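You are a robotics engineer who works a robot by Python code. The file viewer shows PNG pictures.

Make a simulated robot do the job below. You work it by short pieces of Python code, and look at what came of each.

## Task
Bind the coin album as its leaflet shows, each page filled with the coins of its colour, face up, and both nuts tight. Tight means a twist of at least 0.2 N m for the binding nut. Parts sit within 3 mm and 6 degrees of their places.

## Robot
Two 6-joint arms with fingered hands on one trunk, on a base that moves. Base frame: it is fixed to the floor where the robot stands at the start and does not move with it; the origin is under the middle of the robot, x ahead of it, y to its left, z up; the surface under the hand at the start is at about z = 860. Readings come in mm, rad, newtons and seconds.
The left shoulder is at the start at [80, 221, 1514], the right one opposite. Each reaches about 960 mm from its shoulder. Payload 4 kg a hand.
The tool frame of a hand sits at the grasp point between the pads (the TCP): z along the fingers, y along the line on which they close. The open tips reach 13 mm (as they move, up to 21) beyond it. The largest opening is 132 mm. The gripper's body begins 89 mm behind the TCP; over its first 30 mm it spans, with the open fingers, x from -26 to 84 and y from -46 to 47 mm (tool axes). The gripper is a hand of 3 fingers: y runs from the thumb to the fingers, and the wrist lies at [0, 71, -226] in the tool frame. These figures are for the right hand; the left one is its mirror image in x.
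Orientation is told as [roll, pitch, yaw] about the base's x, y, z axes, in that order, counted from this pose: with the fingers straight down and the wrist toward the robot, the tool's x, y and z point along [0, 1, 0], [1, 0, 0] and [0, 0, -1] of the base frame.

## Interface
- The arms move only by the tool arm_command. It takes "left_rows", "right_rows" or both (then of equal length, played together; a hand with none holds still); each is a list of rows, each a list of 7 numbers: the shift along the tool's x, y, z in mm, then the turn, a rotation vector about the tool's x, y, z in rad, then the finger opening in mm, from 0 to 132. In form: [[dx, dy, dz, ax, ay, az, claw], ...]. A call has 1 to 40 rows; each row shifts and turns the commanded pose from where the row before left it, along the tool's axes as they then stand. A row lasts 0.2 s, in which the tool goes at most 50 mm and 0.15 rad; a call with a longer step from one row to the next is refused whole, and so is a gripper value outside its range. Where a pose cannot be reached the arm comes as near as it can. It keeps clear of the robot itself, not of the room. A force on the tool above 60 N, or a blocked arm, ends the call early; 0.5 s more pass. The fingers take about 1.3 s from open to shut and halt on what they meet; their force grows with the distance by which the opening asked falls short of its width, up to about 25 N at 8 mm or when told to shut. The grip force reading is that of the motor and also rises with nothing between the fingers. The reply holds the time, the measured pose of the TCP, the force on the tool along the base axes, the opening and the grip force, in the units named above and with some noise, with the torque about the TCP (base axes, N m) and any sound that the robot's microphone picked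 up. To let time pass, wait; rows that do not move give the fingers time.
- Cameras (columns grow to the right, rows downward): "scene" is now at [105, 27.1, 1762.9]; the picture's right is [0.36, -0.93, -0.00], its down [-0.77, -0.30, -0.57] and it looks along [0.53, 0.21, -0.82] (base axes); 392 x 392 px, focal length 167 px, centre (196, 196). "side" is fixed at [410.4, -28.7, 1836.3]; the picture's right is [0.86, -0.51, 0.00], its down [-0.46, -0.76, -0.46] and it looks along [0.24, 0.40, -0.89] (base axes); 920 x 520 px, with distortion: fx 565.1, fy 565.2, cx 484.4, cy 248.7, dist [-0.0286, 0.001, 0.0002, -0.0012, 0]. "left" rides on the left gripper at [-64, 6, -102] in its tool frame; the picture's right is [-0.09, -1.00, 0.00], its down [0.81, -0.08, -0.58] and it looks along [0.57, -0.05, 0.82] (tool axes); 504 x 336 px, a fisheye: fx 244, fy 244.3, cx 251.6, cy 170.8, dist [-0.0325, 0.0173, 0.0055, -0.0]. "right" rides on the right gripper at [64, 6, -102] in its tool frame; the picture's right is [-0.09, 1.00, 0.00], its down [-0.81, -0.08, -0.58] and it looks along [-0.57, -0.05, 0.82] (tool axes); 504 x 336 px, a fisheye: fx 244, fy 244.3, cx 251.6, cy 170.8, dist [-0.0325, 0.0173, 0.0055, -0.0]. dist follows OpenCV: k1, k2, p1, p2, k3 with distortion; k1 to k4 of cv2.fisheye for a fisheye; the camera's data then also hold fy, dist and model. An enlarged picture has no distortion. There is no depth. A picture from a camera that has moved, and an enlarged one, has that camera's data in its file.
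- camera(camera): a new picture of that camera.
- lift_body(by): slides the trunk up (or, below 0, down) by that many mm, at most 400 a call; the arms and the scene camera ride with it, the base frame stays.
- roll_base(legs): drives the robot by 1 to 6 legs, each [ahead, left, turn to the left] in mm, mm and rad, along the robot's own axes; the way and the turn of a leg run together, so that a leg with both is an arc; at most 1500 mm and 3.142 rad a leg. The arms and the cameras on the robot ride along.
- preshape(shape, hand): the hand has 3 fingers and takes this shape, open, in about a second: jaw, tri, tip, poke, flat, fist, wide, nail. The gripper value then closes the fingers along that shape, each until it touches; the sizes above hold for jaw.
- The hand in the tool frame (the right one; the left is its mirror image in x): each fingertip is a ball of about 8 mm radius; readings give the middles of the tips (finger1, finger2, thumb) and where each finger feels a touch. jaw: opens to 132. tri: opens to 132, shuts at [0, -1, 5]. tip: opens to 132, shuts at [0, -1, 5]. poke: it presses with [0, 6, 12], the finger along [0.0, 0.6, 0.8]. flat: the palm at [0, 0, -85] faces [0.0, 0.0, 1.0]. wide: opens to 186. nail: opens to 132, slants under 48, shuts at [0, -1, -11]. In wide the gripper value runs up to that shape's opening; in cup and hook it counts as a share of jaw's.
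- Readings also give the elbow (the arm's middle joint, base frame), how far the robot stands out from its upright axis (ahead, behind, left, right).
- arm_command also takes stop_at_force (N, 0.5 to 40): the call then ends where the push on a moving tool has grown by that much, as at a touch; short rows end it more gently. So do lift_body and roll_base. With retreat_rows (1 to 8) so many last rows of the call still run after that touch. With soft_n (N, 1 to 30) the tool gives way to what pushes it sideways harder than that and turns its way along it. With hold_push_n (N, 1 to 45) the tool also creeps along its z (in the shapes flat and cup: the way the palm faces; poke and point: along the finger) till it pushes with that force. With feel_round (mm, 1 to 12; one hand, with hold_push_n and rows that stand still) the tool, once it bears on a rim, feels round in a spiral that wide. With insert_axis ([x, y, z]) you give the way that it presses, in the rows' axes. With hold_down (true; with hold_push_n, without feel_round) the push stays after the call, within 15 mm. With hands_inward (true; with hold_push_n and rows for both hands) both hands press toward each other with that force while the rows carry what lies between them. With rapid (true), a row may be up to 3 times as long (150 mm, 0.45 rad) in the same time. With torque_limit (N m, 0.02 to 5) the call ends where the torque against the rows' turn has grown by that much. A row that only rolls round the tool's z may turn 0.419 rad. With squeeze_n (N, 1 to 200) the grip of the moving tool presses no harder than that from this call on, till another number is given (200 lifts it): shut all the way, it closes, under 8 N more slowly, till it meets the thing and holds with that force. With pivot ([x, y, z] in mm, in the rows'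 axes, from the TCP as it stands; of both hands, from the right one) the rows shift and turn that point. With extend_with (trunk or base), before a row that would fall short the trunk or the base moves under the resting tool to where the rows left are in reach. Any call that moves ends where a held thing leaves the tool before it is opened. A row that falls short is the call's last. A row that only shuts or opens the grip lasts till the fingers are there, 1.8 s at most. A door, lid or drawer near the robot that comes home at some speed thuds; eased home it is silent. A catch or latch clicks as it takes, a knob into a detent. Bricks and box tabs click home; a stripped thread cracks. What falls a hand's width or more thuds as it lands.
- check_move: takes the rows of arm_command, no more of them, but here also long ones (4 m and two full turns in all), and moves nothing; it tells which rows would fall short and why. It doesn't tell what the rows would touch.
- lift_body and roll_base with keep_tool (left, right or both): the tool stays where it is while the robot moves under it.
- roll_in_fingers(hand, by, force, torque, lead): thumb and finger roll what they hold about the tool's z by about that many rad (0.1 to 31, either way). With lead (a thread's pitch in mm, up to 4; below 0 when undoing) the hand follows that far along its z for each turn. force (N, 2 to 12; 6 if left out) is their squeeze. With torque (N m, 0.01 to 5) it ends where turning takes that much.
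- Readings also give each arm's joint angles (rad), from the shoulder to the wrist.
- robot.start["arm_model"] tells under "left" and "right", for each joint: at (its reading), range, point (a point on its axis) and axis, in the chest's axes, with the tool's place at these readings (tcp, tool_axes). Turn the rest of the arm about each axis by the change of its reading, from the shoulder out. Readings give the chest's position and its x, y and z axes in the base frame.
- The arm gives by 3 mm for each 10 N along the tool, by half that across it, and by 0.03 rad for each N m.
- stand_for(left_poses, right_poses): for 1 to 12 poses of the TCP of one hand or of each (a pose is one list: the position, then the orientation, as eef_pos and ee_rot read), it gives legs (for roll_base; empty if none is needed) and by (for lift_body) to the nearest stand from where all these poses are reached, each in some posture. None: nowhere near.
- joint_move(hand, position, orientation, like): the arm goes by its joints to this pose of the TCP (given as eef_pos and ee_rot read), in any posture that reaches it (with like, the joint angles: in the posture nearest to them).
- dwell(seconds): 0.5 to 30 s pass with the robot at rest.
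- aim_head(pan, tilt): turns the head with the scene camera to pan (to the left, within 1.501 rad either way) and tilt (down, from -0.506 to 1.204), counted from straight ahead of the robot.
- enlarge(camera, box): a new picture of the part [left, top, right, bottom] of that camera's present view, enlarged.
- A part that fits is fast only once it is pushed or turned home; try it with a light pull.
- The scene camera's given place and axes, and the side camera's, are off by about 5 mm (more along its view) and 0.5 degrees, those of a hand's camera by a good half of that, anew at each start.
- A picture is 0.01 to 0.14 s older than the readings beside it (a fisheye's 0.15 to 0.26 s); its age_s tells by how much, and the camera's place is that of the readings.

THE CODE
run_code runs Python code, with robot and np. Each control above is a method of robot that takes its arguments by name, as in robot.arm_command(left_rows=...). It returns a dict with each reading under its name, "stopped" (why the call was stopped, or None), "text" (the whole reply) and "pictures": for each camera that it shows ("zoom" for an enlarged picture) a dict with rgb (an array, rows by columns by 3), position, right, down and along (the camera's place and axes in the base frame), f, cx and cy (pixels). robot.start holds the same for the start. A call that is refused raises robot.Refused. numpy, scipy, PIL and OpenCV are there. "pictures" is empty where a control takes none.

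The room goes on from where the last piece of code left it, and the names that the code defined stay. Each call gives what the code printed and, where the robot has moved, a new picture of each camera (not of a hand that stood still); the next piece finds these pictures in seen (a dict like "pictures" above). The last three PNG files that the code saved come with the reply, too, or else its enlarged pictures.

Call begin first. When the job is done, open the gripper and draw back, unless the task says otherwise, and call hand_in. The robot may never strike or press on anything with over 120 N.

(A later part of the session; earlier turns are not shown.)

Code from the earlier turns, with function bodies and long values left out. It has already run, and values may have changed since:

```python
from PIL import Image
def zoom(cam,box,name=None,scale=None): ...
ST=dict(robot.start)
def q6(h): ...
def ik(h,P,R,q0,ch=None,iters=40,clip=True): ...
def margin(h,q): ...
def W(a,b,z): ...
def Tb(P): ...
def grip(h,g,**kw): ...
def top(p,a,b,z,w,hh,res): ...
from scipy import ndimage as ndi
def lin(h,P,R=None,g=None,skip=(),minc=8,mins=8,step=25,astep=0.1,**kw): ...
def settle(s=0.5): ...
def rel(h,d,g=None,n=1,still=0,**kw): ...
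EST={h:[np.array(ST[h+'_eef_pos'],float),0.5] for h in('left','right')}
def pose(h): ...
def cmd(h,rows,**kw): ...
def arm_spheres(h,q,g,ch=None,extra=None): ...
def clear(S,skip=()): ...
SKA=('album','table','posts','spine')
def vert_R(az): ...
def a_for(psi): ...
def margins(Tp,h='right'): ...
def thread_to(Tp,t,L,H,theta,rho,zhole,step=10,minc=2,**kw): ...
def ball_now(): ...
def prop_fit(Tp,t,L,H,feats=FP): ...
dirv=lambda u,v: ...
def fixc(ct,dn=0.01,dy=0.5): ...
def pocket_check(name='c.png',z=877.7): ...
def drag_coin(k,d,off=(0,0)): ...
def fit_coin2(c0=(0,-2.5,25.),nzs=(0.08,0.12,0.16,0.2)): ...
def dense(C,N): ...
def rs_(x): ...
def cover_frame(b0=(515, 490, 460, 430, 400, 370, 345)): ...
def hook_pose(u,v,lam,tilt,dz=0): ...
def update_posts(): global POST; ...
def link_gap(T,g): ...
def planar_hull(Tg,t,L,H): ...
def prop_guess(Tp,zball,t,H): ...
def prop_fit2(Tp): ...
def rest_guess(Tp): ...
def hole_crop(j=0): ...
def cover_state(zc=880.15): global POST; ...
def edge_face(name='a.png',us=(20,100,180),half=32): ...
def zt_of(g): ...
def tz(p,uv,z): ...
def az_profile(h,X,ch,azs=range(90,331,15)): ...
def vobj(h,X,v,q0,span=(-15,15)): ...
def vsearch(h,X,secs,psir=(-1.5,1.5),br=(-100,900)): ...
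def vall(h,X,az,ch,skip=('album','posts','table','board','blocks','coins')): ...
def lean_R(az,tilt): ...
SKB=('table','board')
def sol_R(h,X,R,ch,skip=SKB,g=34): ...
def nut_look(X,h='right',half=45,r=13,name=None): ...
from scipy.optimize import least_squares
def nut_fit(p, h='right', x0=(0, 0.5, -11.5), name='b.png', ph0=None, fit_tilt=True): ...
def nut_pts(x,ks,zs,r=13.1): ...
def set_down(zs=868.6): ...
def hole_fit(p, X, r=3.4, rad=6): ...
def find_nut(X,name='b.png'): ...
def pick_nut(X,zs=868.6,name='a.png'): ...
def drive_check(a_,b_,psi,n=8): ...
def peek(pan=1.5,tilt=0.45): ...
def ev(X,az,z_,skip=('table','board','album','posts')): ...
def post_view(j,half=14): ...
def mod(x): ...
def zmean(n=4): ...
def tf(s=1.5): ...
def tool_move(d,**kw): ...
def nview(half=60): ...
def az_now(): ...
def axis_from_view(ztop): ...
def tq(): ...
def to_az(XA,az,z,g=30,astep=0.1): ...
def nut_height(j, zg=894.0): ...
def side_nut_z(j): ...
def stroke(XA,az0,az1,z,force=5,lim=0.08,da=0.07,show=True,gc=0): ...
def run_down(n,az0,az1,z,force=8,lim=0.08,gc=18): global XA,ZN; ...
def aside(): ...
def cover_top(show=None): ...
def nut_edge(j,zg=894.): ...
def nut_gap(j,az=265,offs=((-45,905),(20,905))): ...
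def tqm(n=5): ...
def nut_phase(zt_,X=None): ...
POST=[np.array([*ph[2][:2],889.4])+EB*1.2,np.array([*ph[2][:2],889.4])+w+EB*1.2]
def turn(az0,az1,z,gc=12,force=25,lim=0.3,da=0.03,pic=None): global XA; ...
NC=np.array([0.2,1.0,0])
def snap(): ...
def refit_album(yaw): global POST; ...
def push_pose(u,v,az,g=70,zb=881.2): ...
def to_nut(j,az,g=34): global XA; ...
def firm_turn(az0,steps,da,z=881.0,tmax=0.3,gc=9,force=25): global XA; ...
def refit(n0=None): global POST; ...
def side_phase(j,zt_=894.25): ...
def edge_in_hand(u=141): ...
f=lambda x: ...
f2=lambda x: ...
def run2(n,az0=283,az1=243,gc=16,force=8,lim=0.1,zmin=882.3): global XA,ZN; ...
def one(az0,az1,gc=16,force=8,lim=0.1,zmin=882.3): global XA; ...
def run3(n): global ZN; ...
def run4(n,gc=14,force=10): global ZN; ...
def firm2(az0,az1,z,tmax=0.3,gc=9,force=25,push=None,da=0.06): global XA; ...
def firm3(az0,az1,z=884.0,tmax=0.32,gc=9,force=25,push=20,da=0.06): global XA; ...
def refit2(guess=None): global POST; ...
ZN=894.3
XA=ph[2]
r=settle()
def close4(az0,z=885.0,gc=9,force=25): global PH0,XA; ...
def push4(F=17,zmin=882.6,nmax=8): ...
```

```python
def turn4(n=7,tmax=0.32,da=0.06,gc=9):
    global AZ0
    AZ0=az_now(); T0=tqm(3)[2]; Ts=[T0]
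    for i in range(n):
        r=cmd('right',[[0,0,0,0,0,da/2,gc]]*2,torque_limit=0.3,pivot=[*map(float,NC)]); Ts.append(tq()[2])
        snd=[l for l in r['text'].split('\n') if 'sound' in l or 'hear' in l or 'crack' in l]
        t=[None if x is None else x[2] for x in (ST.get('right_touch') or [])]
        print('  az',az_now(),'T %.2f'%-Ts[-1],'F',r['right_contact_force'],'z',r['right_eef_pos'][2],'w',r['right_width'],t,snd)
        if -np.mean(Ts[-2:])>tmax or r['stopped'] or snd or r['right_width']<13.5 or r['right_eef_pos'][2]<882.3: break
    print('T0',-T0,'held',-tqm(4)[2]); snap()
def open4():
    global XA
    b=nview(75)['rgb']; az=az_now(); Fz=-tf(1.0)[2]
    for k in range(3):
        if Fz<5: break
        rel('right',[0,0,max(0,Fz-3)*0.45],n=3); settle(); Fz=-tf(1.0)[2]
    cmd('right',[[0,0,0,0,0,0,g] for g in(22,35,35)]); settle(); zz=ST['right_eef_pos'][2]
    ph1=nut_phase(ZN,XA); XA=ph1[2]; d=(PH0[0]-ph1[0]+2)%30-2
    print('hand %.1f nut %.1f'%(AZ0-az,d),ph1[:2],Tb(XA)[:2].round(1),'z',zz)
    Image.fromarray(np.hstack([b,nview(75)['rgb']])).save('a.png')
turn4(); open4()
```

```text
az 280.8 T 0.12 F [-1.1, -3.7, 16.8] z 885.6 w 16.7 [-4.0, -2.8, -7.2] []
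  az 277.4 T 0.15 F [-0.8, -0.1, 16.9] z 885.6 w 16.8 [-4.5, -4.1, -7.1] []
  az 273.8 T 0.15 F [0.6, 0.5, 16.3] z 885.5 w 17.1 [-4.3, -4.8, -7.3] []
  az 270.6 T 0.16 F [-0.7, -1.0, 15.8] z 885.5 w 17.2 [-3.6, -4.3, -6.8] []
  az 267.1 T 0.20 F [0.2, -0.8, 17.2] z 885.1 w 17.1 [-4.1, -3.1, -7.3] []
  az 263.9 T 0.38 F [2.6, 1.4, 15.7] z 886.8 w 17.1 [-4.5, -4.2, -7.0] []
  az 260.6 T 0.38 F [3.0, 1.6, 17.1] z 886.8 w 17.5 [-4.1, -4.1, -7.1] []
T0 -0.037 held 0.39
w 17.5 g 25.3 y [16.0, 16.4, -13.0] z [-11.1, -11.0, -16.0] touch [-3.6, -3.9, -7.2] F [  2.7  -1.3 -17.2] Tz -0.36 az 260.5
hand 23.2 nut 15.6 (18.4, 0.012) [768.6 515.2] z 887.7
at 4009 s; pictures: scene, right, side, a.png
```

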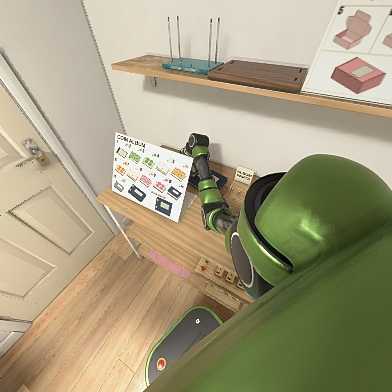

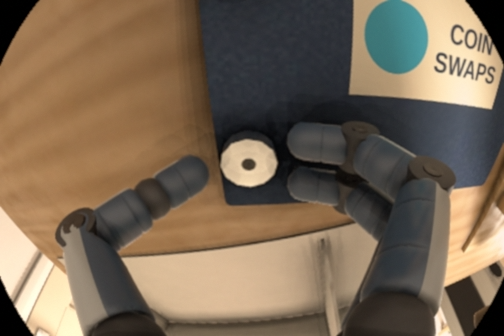

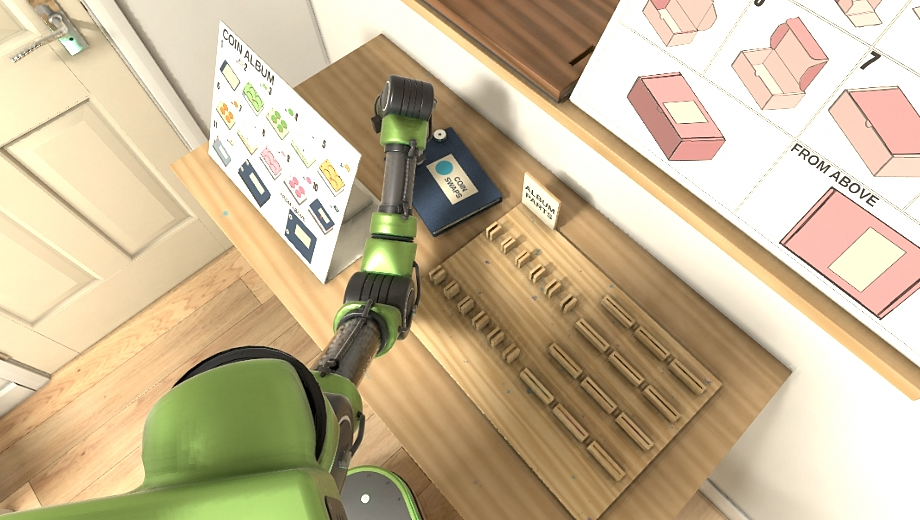

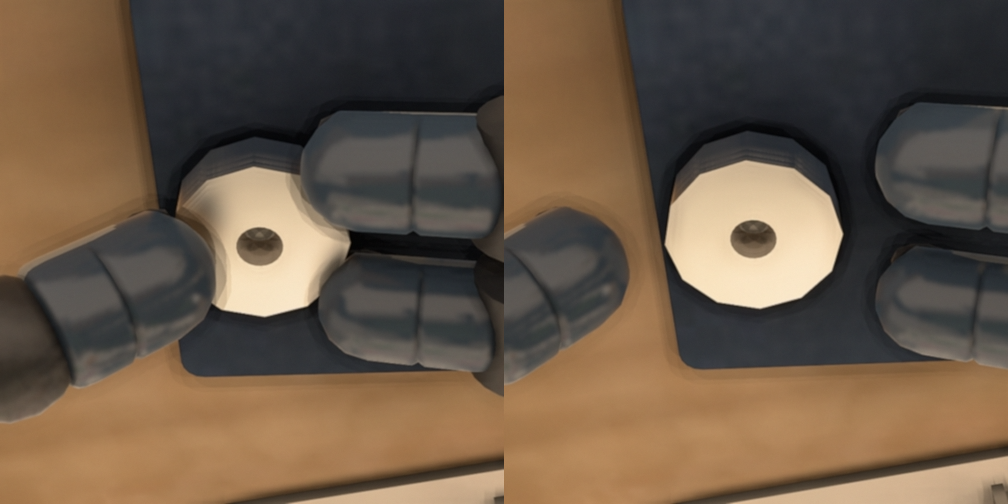

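```python
print(tf(2), tqm(4), Tb(pose('right')[0]), az_now()); print(ST['text'])
print(clear(arm_spheres('right',q6('right'),35),SKA))
Image.fromarray(zoom('side',[330,60,560,260])['rgb']).save('b.png')
```

```text
[ 0.06 -0.14  0.03] [-0.01  -0.008  0.003] [770.759 514.504 890.745] 259.9
t: 4013.3
left_eef_pos: [-463.3, 652.1, 1259.6]
left_ee_rot: [-1.538, 0.116, -2.797]
left_contact_force: [-0.1, -0.8, -0.1]
left_mean force: [-0.09, -0.14, 0.43]
left_wrist_torque: [-0.05, 0.01, 0.0]
left_width: 30.3
left_gripper_force: 0.1
left_shape: jaw
left_fingertips: [[-12.6, 23.0, 5.0], [11.9, 22.8, 5.3], [0.4, -24.7, 3.7]]
left_joint angles: [1.004, 0.506, 0.0, 2.253, 1.299, -1.407, 1.311]
left_elbow: [-325.7, 309.7, 955.0]
right_eef_pos: [635.1, 675.4, 887.7]
right_ee_rot: [-0.004, 0.007, -1.519]
right_contact_force: [-0.4, 0.2, 0.0]
right_mean force: [0.3, 0.07, 0.24]
right_wrist_torque: [-0.01, 0.0, 0.02]
right_width: 35.3
right_gripper_force: 0.0
right_shape: nail
right_fingertips: [[11.9, 25.9, -11.4], [-12.0, 25.3, -10.9], [0.1, -27.4, -12.4]]
right_joint angles: [0.557, 0.667, 0.0, 1.368, 0.442, -1.473, 2.522]
right_elbow: [442.6, 344.6, 996.1]
trunk travel left (down, up): [-519.0, 321.0]
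robot x, y, heading: [53.1, 77.2, 1.477]
stands out: [731.0, 290.0, 615.0, 608.0]
chest position: [56.2, 81.1, 1266.6]
chest axes: [[0.0981, 0.9952, -0.0025], [-0.9952, 0.0981, -0.0001], [0.0001, 0.0025, 1.0]]
head pan, tilt: [-0.75, 0.852]
stops so far: 1
(39.2, 'leaflet')
at 4013 s; pictures: scene, side, b.png
```

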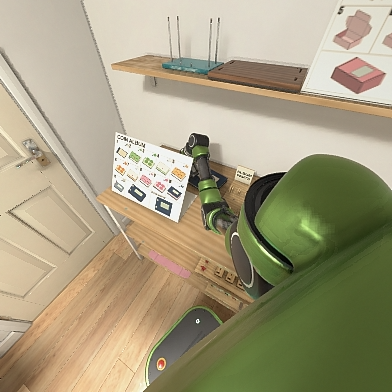

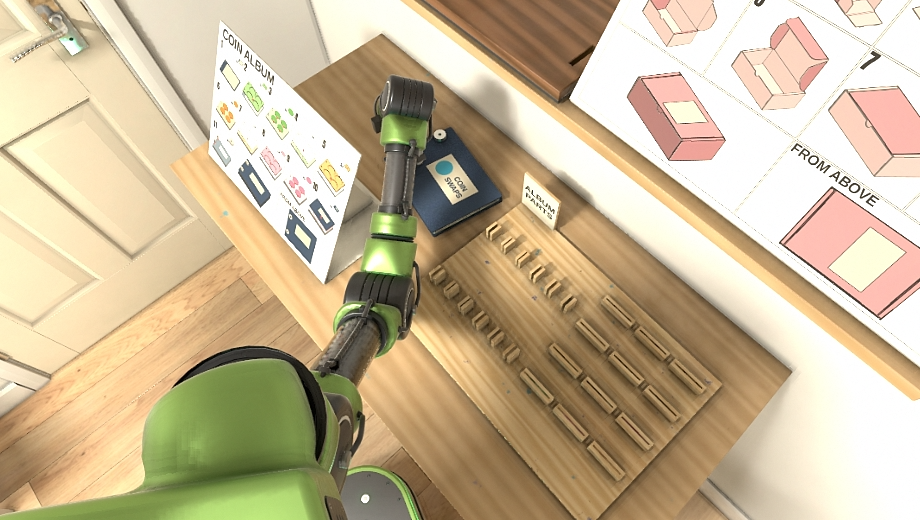

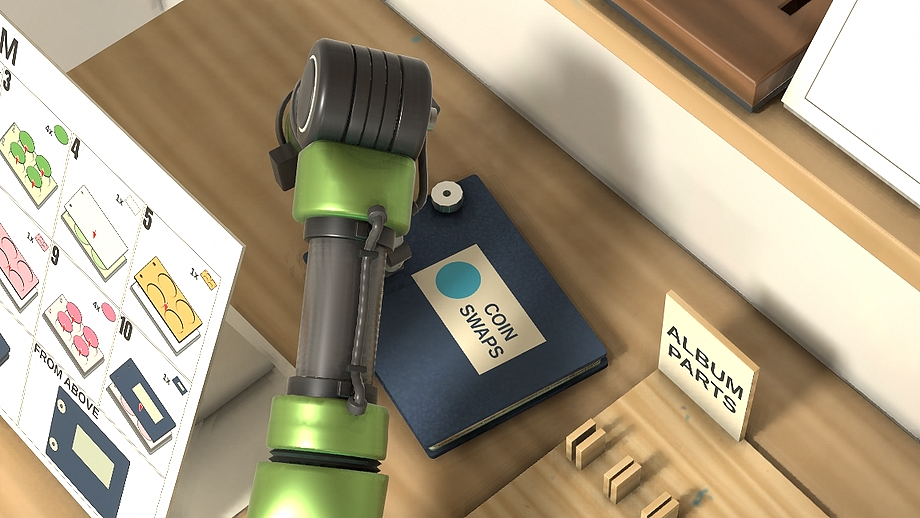

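```python
close4(284,885.0)
t=[None if x is None else x[2] for x in (ST.get('right_touch') or [])]
ok=len(t)==3 and all(x is not None and -9<x<-2 for x in t) and ST['right_width']>14.5
print('bite',ok)
if ok:
    push4(F=15); turn4(n=8,tmax=0.27,da=0.04); open4()
```

```text
phase (18.6, 0.013) [769.  514.8 894.3] TCP [766.4 515.7 880.2]
w 18.4 g 17.7 y [17.2, 14.1, -16.1] z [-11.6, -12.5, -14.2] touch [-12.8, -12.3, -13.7] F [-1.2 -1.1  0.2] Tz 0.04 az 283.6
[766.1 516.  880. ]
bite False
at 4022 s; pictures: scene, right, side, a.png
```

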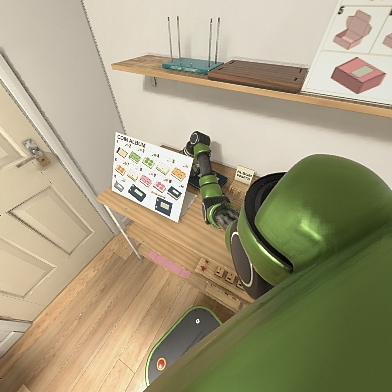

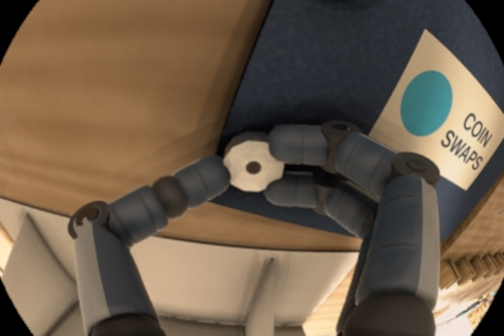

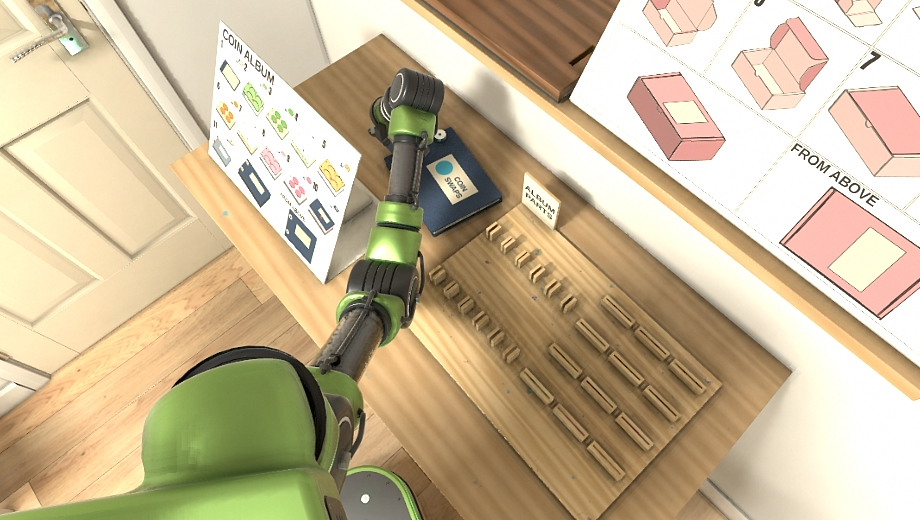

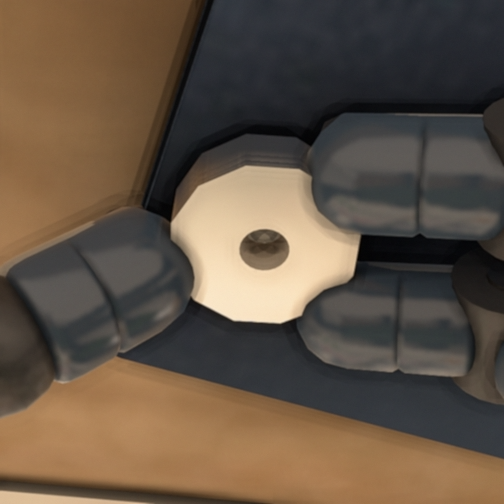

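```python
def resync():
    EST['right']=[zmean(5),0.1]
cmd('right',[[0,0,0,0,0,0,g] for g in(24,35,35)]); resync(); rel('right',[0,0,885-pose('right')[0][2]]); settle(); resync(); print(Tb(pose('right')[0]))
close4(284,885.0)
def bite():
    t=[None if x is None else x[2] for x in (ST.get('right_touch') or [])]
    return len(t)==3 and all(x is not None and -9<x<-2 for x in t) and ST['right_width']>14.5
print('bite',bite())
```

```text
[767.464 515.429 885.72 ]
phase (18.3, 0.012) [769.9 514.1 894.3] TCP [769.7 514.8 884.3]
w 19.2 g 25.0 y [16.5, 17.2, -13.8] z [-11.5, -11.4, -16.5] touch [-5.0, -5.5, -6.7] F [ 0.6  0.1 -2.9] Tz -0.02 az 283.9
[770.2 514.7 885.6]
bite True
at 4038 s; pictures: scene, right, side, a.png
```

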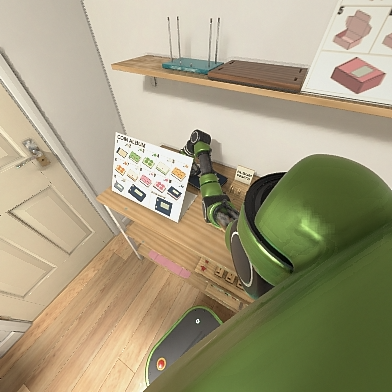

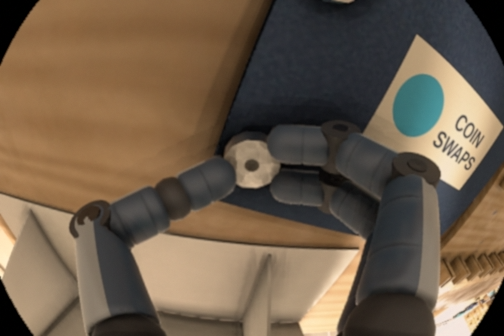

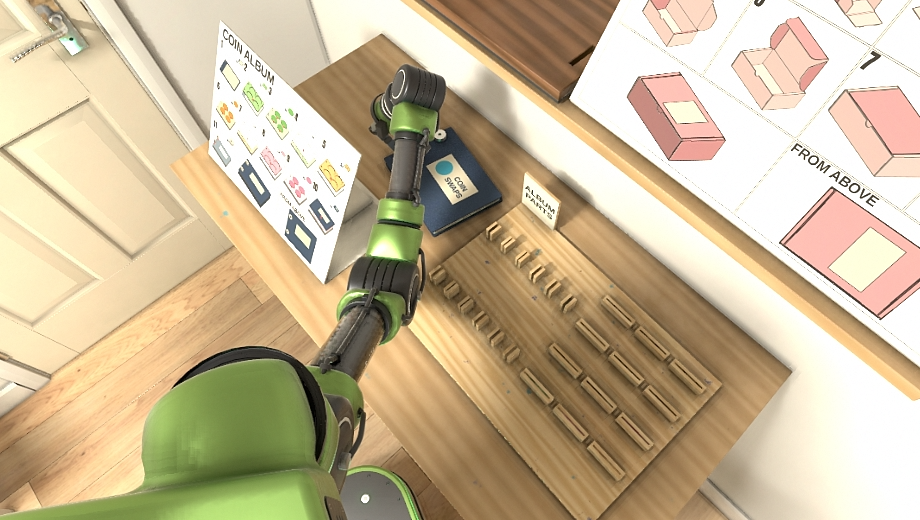

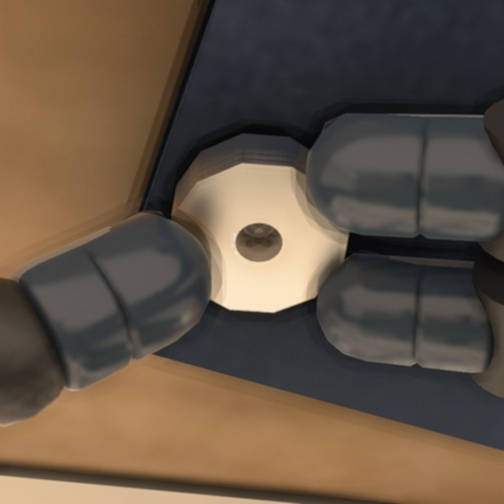

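```python
push4(F=15); turn4(n=10,tmax=0.27,da=0.04); open4(); resync(); print(Tb(pose('right')[0]))
```

```text
Fz 3.0 z 885.6 w 19.2 [-5.4, -5.2, -6.8]
  Fz 5.6 z 885.5 w 19.2 [-4.6, -4.7, -6.8]
  Fz 5.4 z 885.5 w 19.2 [-6.1, -5.5, -7.2]
  Fz 9.1 z 885.4 w 19.5 [-5.1, -5.2, -6.8]
  Fz 8.6 z 885.5 w 19.5 [-5.3, -5.8, -6.4]
  Fz 12.2 z 885.4 w 19.5 [-5.5, -4.4, -7.0]
  Fz 14.0 z 885.4 w 19.5 [-4.6, -5.5, -7.0]
  Fz 15.3 z 885.3 w 19.5 [-5.3, -5.5, -6.9]
  az 282.6 T 0.17 F [-0.7, -3.0, 14.5] z 885.8 w 19.6 [-5.0, -5.2, -6.8] []
  az 280.1 T 0.19 F [1.0, -2.2, 14.3] z 885.7 w 19.6 [-5.0, -4.8, -7.9] []
  az 277.8 T 0.19 F [1.5, 0.0, 14.7] z 885.6 w 19.6 [-5.4, -4.4, -7.8] []
  az 275.4 T 0.25 F [2.7, 0.8, 13.1] z 885.6 w 19.6 [-4.5, -5.1, -7.9] []
  az 273.3 T 0.20 F [2.2, 1.0, 15.5] z 885.6 w 19.6 [-5.5, -4.2, -8.2] []
  az 271.1 T 0.20 F [2.0, 0.4, 15.3] z 884.7 w 19.7 [-5.3, -4.1, -7.5] []
  az 268.9 T 0.21 F [3.5, 1.8, 13.9] z 884.9 w 19.4 [-5.4, -3.8, -7.7] []
  az 266.3 T 0.28 F [4.0, 0.2, 15.0] z 885.2 w 18.8 [-4.6, -3.9, -7.8] []
  az 264.0 T 0.25 F [3.1, -0.9, 15.0] z 885.4 w 18.6 [-4.6, -4.2, -7.9] []
  az 262.0 T 0.34 F [3.0, -0.3, 16.4] z 885.4 w 18.6 [-5.3, -3.6, -7.3] []
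T0 -0.02 held 0.314
w 19.0 g 24.8 y [16.1, 18.9, -12.7] z [-12.2, -11.5, -15.5] touch [-4.9, -3.8, -8.3] F [  3.5   1.7 -16.4] Tz -0.32 az 261.8
hand 22.2 nut -0.1 (18.4, 0.014) [769.3 515.8] z 887.0
[771.168 515.022 886.9  ]
at 4079 s; pictures: scene, right, side, a.png
```

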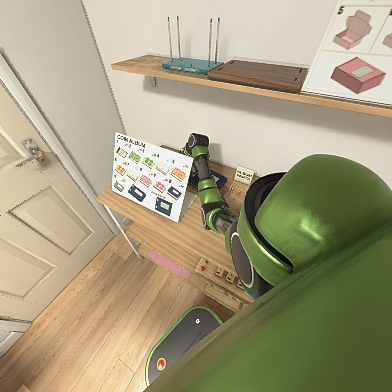

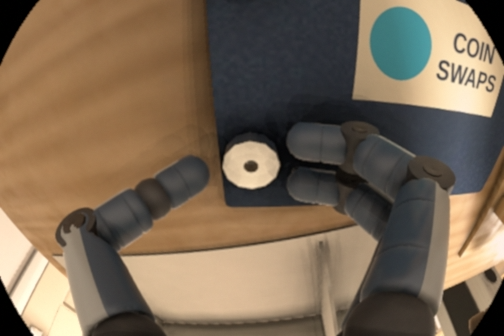

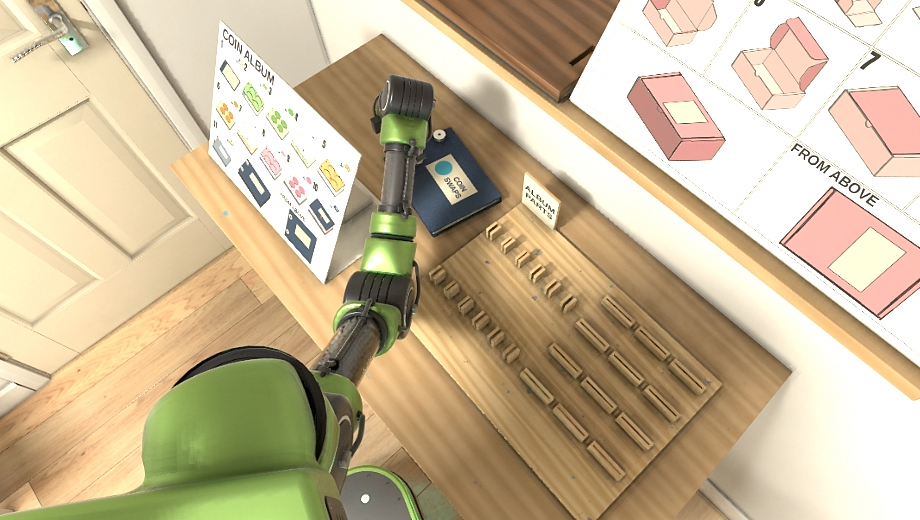

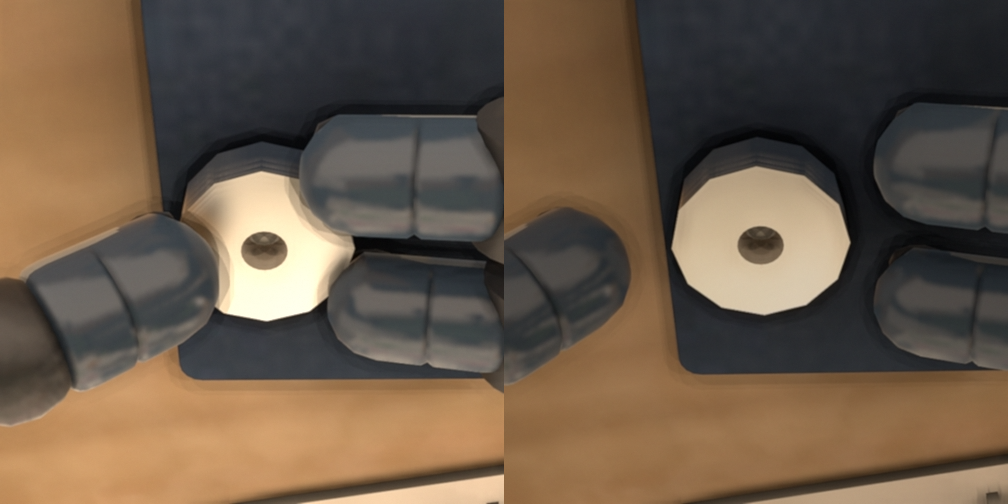

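```python
def leave():
    rel('right',[0,0,12],n=2); P=pose('right')[0]
    print(lin('right',[*P[:2],932],vert_R(262),35,skip=SKA,step=10))
    print(lin('right',W(790,330,935),vert_R(252),35,skip=SKB,step=20))
    print(lin('right',W(770,240,935),vert_R(245),35,skip=SKB,step=20))
    print(lin('right',W(800,130,930),vert_R(236),35,skip=SKB,step=20)); settle(); resync()
leave()
refit2([W(769.3,515.5,894),W(857,496,894)]); cover_top(); side_phase(0); side_phase(1)
Image.fromarray(zoom('side',[330,100,560,250])['rgb']).save('b.png')
```

```text
((26.2, 'leaflet'), 413.7, 0.44)
((22.2, 'posts'), 414.3, 0.24)
((27.6, 'blocks'), 415.6, 0.15)
((22.9, 'blocks'), 416.6, 0.14)
[[769.4, 516.2, 889.4], [857.7, 497.2, 889.4]] spacing 90.32 yaw -12.14 centre [795.  420.7 860. ]
far edge offset: at holes -1.34, middle -1.67, fore -2.05; turn -0.21 deg (rms 0.36) | hinge offset 1.07 turn -0.47
phase 18.3 on album 0.4
phase 24.5 on album 6.7
at 4090 s; pictures: scene, right, side, b.png
```

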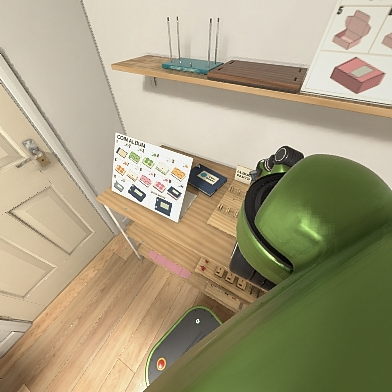

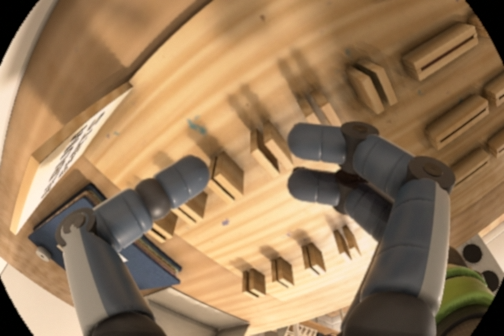

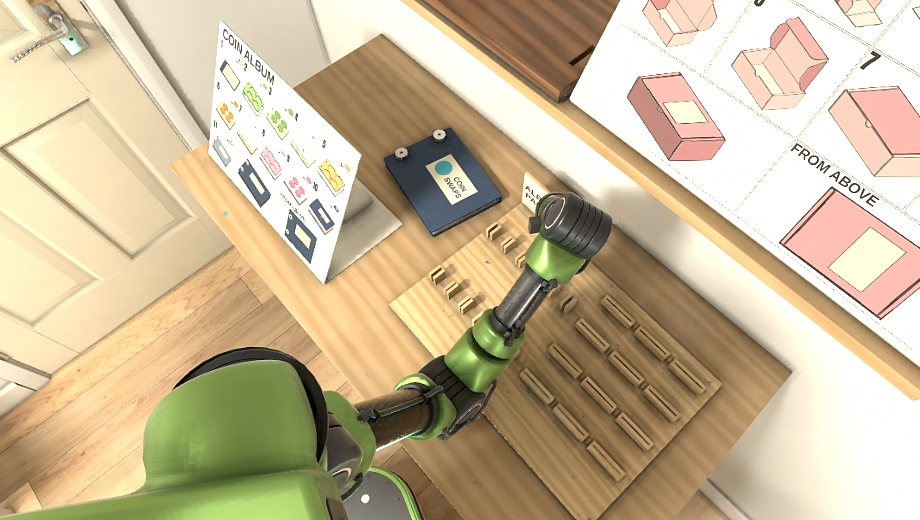

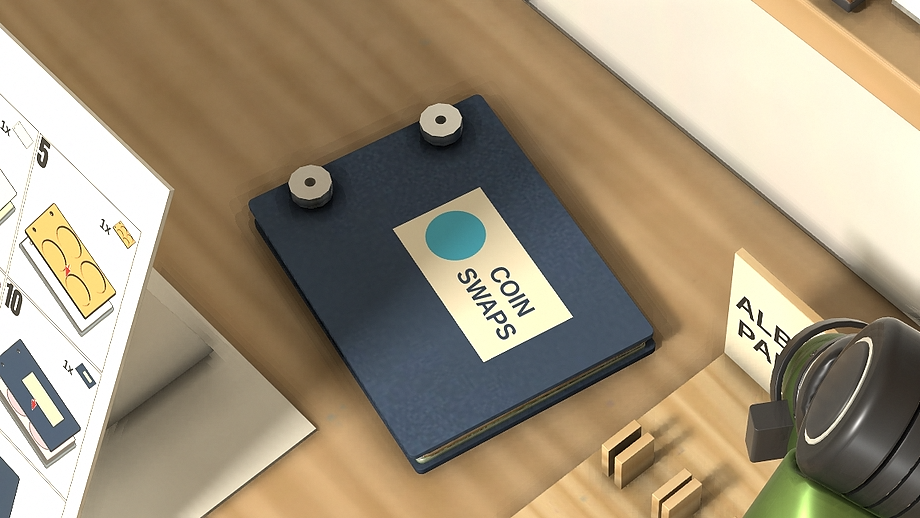

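```python
q=q6('right')
for az in range(245,311,5):
    R=vert_R(az); P=np.array([*POST[1][:2],885.])-R@NC; q,e=ik('right',P,R,q,clip=False)
    print(az,round(e,4),round(margin('right',q),2),clear(arm_spheres('right',q,35),SKA))
```

```text
245 0.0001 0.37 (55.2, 'wall')
250 0.0 0.47 (52.4, 'wall')
255 0.0 0.56 (50.2, 'wall')
260 0.0 0.65 (48.4, 'wall')
265 0.0 0.62 (47.2, 'wall')
270 0.0 0.59 (46.5, 'wall')
275 0.0 0.55 (46.3, 'wall')
280 0.0 0.52 (46.7, 'wall')
285 0.0 0.49 (47.6, 'wall')
290 0.0 0.46 (49.0, 'wall')
295 0.0 0.43 (50.9, 'wall')
300 0.0 0.4 (53.3, 'wall')
305 0.0001 0.39 (49.4, 'wall')
310 0.0003 0.18 (45.9, 'wall')
at 4090 s; pictures: none, as the robot has not moved
```

```python
print(lin('right',W(770,240,935),vert_R(245),35,skip=SKB,step=20))
to_nut(1,282); resync()
close4(284,885.0); print('bite',bite())
```

```text
((21.4, 'blocks'), 415.5, 0.15)
(24.3, 0.015) [857.2 496.2 894.3]
phase (24.2, 0.014) [857.1 495.9 894.3] TCP [856.3 497.  885.2]
w 17.2 g 25.3 y [16.0, 16.2, -13.6] z [-10.6, -10.0, -15.7] touch [-3.9, -4.5, -5.9] F [-0.8  2.2 -3.7] Tz -0.02 az 283.8
[856.8 496.8 887.3]
bite True
at 4110 s; pictures: scene, right, side, a.png
```

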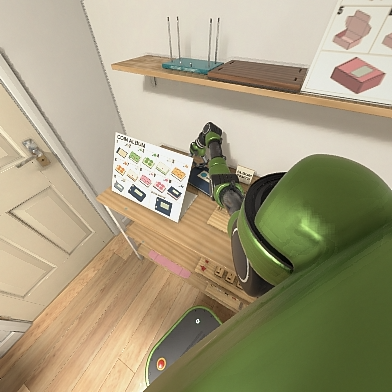

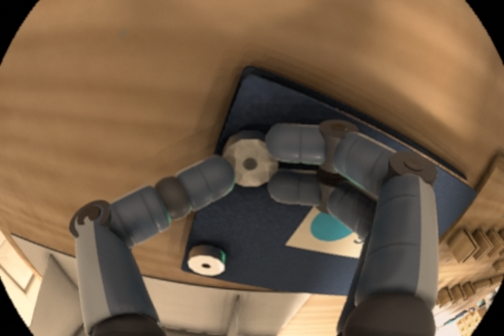

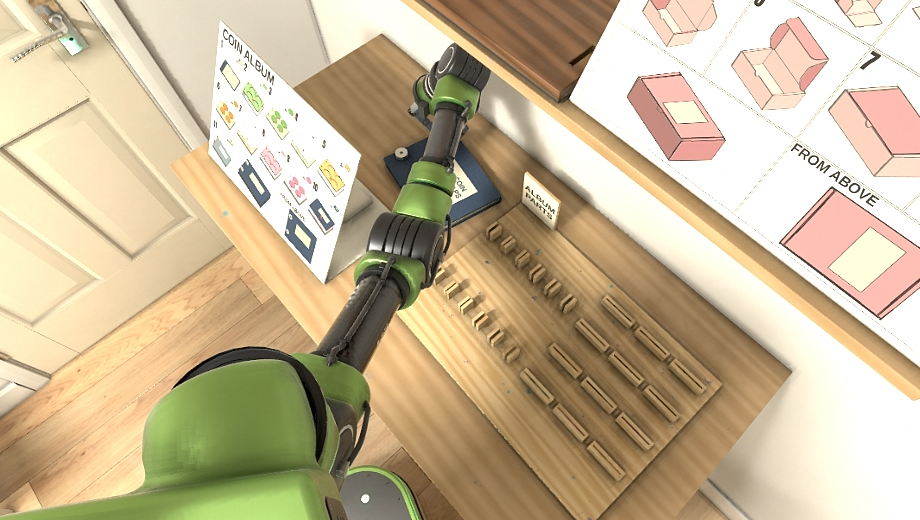

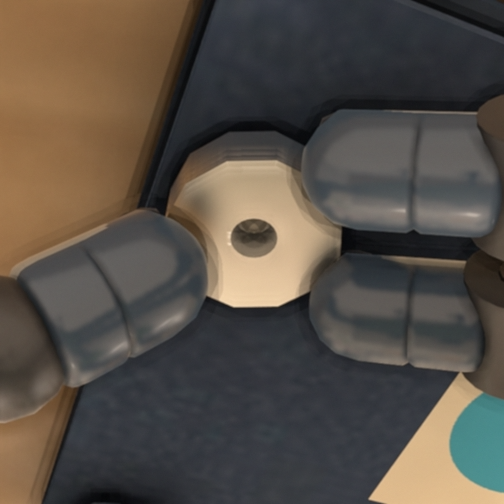

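```python
push4(F=15)
VW=[]
def turn5(n=10,tmax=0.3,da=0.04,gc=9):
    global AZ0
    AZ0=az_now(); T0=tqm(3)[2]; Ts=[T0]; VW.clear(); VW.append((az_now(),nview(60)))
    for i in range(n):
        r=cmd('right',[[0,0,0,0,0,da/2,gc]]*2,torque_limit=0.3,pivot=[*map(float,NC)]); Ts.append(tq()[2])
        snd=[l for l in r['text'].split('\n') if 'sound' in l or 'hear' in l or 'crack' in l]
        t=[None if x is None else x[2] for x in (ST.get('right_touch') or [])]
        print('  az',az_now(),'T %.2f'%-Ts[-1],'F',r['right_contact_force'],'z',r['right_eef_pos'][2],'w',r['right_width'],t,snd)
        settle(); VW.append((az_now(),nview(60)))
        if -np.mean(Ts[-2:])>tmax or r['stopped'] or snd or r['right_width']<13.5 or r['right_eef_pos'][2]<882.3: break
    print('T0',-T0,'held',-tqm(4)[2]); snap()
turn5(); open4(); resync(); print(Tb(pose('right')[0]))
ims=[np.array(Image.fromarray(v['rgb']).resize((300,300))) for a,v in VW]
while len(ims)%4: ims.append(ims[0]*0)
Image.fromarray(np.vstack([np.hstack(ims[i:i+4]) for i in range(0,len(ims),4)])).save('b.png')
```

```text
Fz 4.0 z 887.3 w 17.2 [-4.3, -3.6, -5.6]
  Fz 6.7 z 887.2 w 17.2 [-3.9, -3.6, -6.3]
  Fz 6.6 z 887.2 w 17.2 [-4.4, -4.4, -6.1]
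  Fz 9.5 z 887.2 w 17.5 [-3.1, -3.5, -6.2]
  Fz 9.7 z 887.2 w 17.5 [-3.7, -4.1, -5.8]
  Fz 11.3 z 887.1 w 17.6 [-4.1, -4.6, -5.9]
  Fz 12.5 z 887.0 w 17.5 [-4.5, -4.3, -6.1]
  Fz 14.3 z 886.1 w 17.5 [-4.6, -3.6, -5.8]
  az 282.0 T 0.19 F [-0.1, -2.5, 16.1] z 886.0 w 17.9 [-4.1, -3.9, -5.8] []
  az 279.8 T 0.26 F [-1.1, -3.1, 15.6] z 885.9 w 17.9 [-3.9, -3.7, -5.9] []
  az 277.6 T 0.24 F [-0.7, -2.2, 16.2] z 885.8 w 17.9 [-4.0, -3.7, -7.4] []
  az 275.3 T 0.30 F [0.3, -2.3, 15.5] z 885.7 w 17.9 [-2.8, -4.5, -7.2] []
  az 273.1 T 0.25 F [0.2, 0.9, 16.6] z 885.5 w 18.0 [-4.4, -3.8, -7.4] []
  az 270.8 T 0.27 F [-0.8, -1.2, 16.6] z 885.4 w 17.9 [-3.7, -3.8, -7.0] []
  az 268.7 T 0.27 F [-1.2, -1.4, 15.7] z 885.4 w 17.9 [-4.2, -4.4, -7.7] []
  az 266.0 T 0.27 F [-0.6, -0.3, 16.1] z 885.4 w 17.9 [-4.6, -4.1, -7.4] []
  az 263.9 T 0.26 F [-2.0, 0.9, 14.7] z 885.4 w 17.9 [-4.1, -4.2, -7.3] []
  az 261.4 T 0.33 F [-1.5, -2.8, 15.3] z 885.5 w 17.9 [-3.5, -4.2, -6.9] []
T0 0.02 held 0.141
w 17.9 g 24.9 y [16.7, 16.2, -14.5] z [-11.1, -10.0, -15.8] touch [-4.5, -4.3, -7.8] F [ -0.1   1.6 -15.1] Tz -0.1 az 260.9
hand 23.0 nut 16.0 (8.2, 0.013) [858.8 497.2] z 885.3
[857.687 496.794 885.32 ]
at 4158 s; pictures: scene, right, side, a.png, b.png
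```

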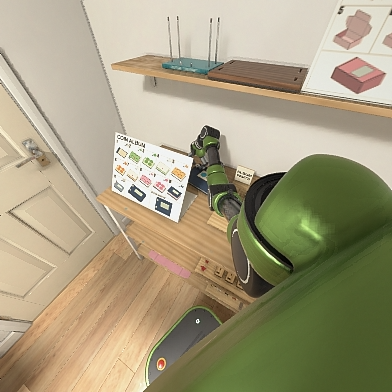

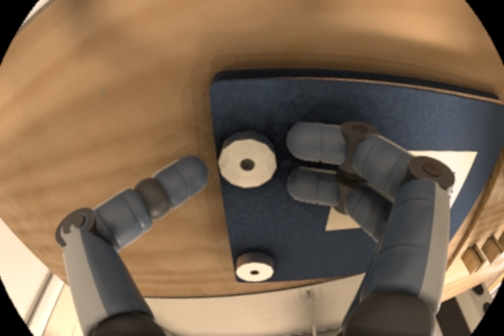

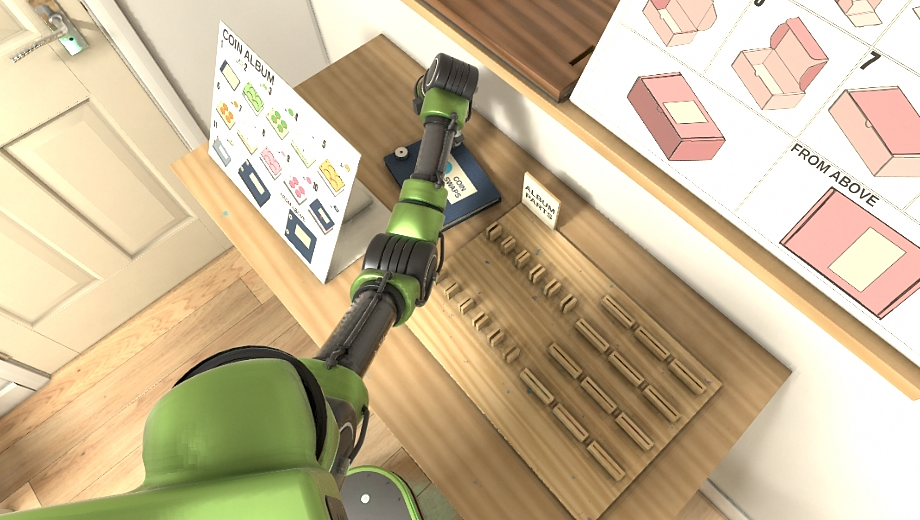

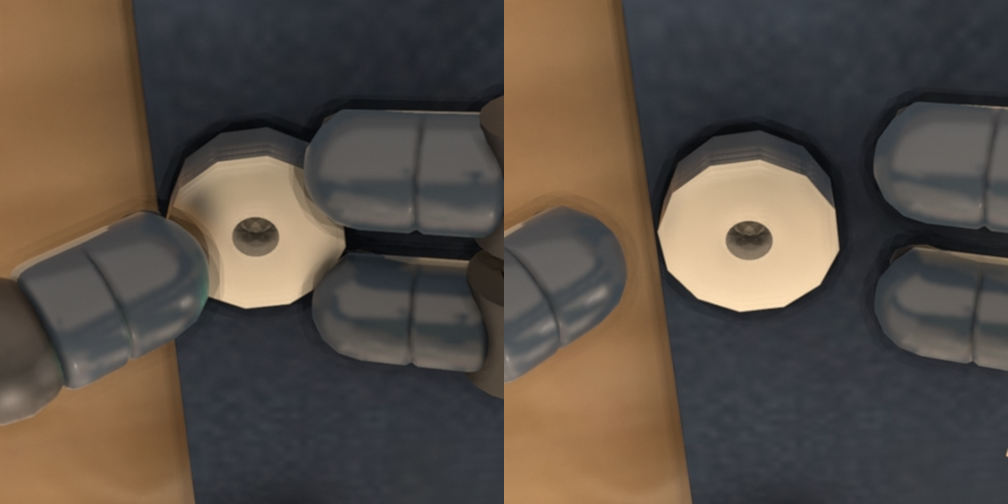

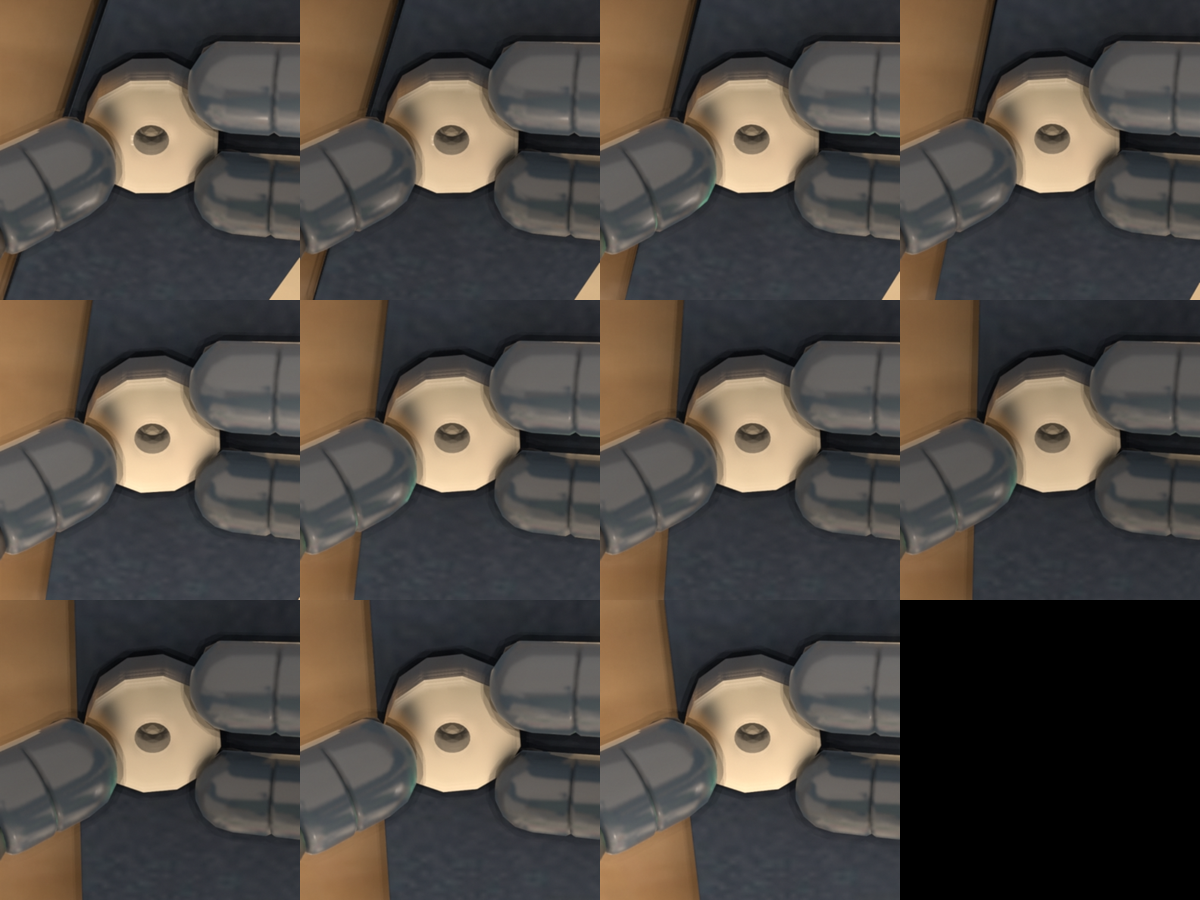

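```python
def ph_from(p,X):
    Y,s=hole_fit(p,X,rad=4)
    g=np.log(top(p,*Tb(Y),400,400,0.08).astype(np.float32)[...,0]+10); rs=np.arange(11.8,14.2,0.04); an=np.radians(np.arange(0,360,2.)); o=[];w=[]
    for a_ in an:
        v=ndi.map_coordinates(g,[199.5-rs/0.08*np.cos(a_),199.5-rs/0.08*np.sin(a_)],order=1); d=ndi.gaussian_filter1d(v,2.5,order=1); o.append(rs[d.argmin()]); w.append(-d.min())
    o=np.array(o); w=np.array(w); k=(w>0.6*np.percentile(w,85))&(o>12.2)&(o<13.8)
    mod=lambda x:x[0]*np.cos(np.pi/12)/np.cos((an[k]-x[1])%(np.pi/6)-np.pi/12)+x[2]*np.cos(an[k])+x[3]*np.sin(an[k])
    b_=min((least_squares(lambda x:mod(x)-o[k],[13.3,ph,0,0],loss='cauchy',f_scale=0.04) for ph in np.arange(0,0.52,0.065)),key=lambda s:s.cost)
    return round(float(np.degrees(b_.x[1])%30),1),round(float(np.median(np.abs(b_.fun))),3),int(k.sum()),Tb(Y)[:2].round(1)
for a,v in VW: print(a,ph_from(v,np.array([*XA[:2],ZN])))
```

```text
283.9 (24.2, 0.017, 60, array([859. , 497.1]))
281.9 (22.8, 0.017, 57, array([858.1, 497.3]))
279.6 (21.7, 0.013, 57, array([858.1, 497.2]))
277.6 (20.6, 0.015, 58, array([858.1, 497.3]))
275.1 (19.4, 0.019, 60, array([858.2, 497.3]))
273.1 (18.3, 0.023, 59, array([858.6, 497.7]))
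270.6 (15.7, 0.017, 60, array([858.8, 497.6]))
268.6 (14.4, 0.016, 61, array([858.7, 497.7]))
265.7 (12.1, 0.015, 62, array([858.8, 497.6]))
263.8 (10.1, 0.027, 61, array([858.9, 497.5]))
261.3 (8.8, 0.034, 61, array([858.8, 497.5]))
at 4158 s; pictures: none, as the robot has not moved
```

```python
def stroke(az0=284,n=7,da=0.06,tmax=0.35,F=16):
    global AZ0
    for k in range(3):
        resync(); close4(az0,885.0)
        if bite(): break
        print('no bite, again'); cmd('right',[[0,0,0,0,0,0,g] for g in(24,35,35)])
    else: return None
    import io,contextlib
    with contextlib.redirect_stdout(io.StringIO()): push4(F=F,nmax=9)
    snap()
    if not bite(): print('bite lost'); open4(); resync(); return None
    AZ0=az_now(); log=[]; X=np.array([*XA[:2],ZN])
    for i in range(n):
        r=cmd('right',[[0,0,0,0,0,da/2,9]]*2,torque_limit=0.3,pivot=[*map(float,NC)]); T1=-tq()[2]
        snd=[l for l in r['text'].split('\n') if 'sound' in l or 'hear' in l or 'crack' in l]
        T2=-tqm(2)[2]; ph=ph_from(nview(60),X)
        print('  az',az_now(),'T %.2f then %.2f'%(T1,T2),'nut',ph[0],'F',ST['right_mean force'],'z',ST['right_eef_pos'][2],'w',ST['right_width'],snd)
        if T2>tmax or T1>0.42 or r['stopped'] or snd or ST['right_width']<13.5 or ST['right_eef_pos'][2]<882.3: break
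    print('held',-tqm(4)[2]); open4(); resync()
stroke()
```

```text
phase (8.2, 0.014) [858.5 496.7 894.3] TCP [857.9 498.2 884.9]
w 15.5 g 20.8 y [16.1, 17.6, -14.0] z [-9.9, -10.6, -14.7] touch [-3.3, -3.1, -5.1] F [ 0.1  0.8 -3. ] Tz -0.04 az 283.9
[858.2 498.9 886.5]
w 16.0 g 22.0 y [16.1, 17.4, -14.0] z [-11.2, -11.1, -14.7] touch [-4.4, -2.9, -7.0] F [ -1.5   1.7 -15.9] Tz -0.05 az 284.0
  az 281.2 T 0.28 then 0.20 nut 6.6 F [-0.49, -2.48, 13.72] z 886.6 w 16.0 []
  az 277.8 T 0.33 then 0.25 nut 3.4 F [1.65, -0.04, 14.14] z 886.5 w 16.0 []
  az 274.4 T 0.35 then 0.23 nut 0.4 F [1.86, -0.35, 15.09] z 886.5 w 16.1 []
  az 270.9 T 0.32 then 0.23 nut 28.9 F [-0.12, -0.85, 14.38] z 886.6 w 16.2 []
  az 267.5 T 0.33 then 0.23 nut 25.6 F [0.83, -0.11, 15.64] z 886.5 w 16.2 []
  az 264.0 T 0.36 then 0.24 nut 23.6 F [1.77, 0.94, 15.26] z 886.6 w 16.4 []
  az 260.5 T 0.34 then 0.29 nut 20.9 F [1.56, 0.46, 15.33] z 886.8 w 16.4 []
held 0.167
hand 23.6 nut 17.8 (20.4, 0.013) [856.  497.4] z 886.8
at 4216 s; pictures: scene, right, side, a.png
```

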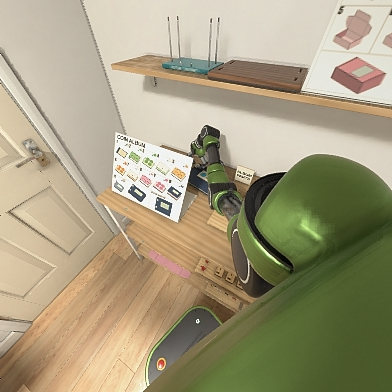

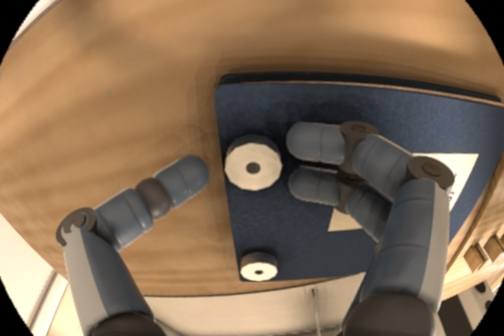

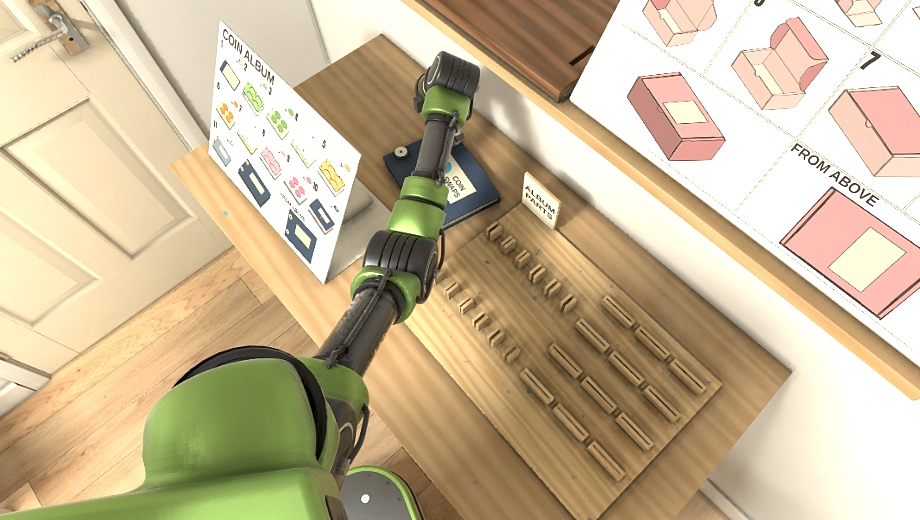

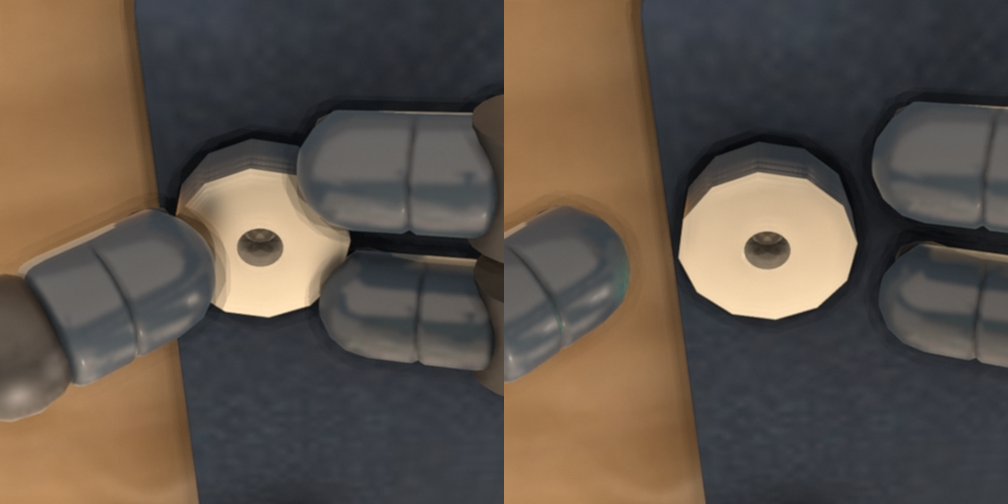

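```python
leave()
refit2([W(769,516,894),W(856.5,497.5,894)]); cover_top(); side_phase(0); side_phase(1)
Image.fromarray(zoom('side',[360,110,540,250])['rgb']).save('b.png')
```

```text
((45.6, 'wall'), 427.0, 0.55)
((22.4, 'posts'), 418.2, 0.24)
((27.5, 'blocks'), 415.8, 0.15)
((22.9, 'blocks'), 416.6, 0.14)
[[770.2, 518.8, 889.4], [858.3, 499.1, 889.4]] spacing 90.28 yaw -12.60 centre [795.  423.1 860. ]
far edge offset: at holes -1.45, middle -1.84, fore -2.32; turn -0.26 deg (rms 0.10) | hinge offset 0.37 turn -0.49
phase 17.6 on album 0.2
phase 20.4 on album 3.0
at 4228 s; pictures: scene, right, side, b.png
```

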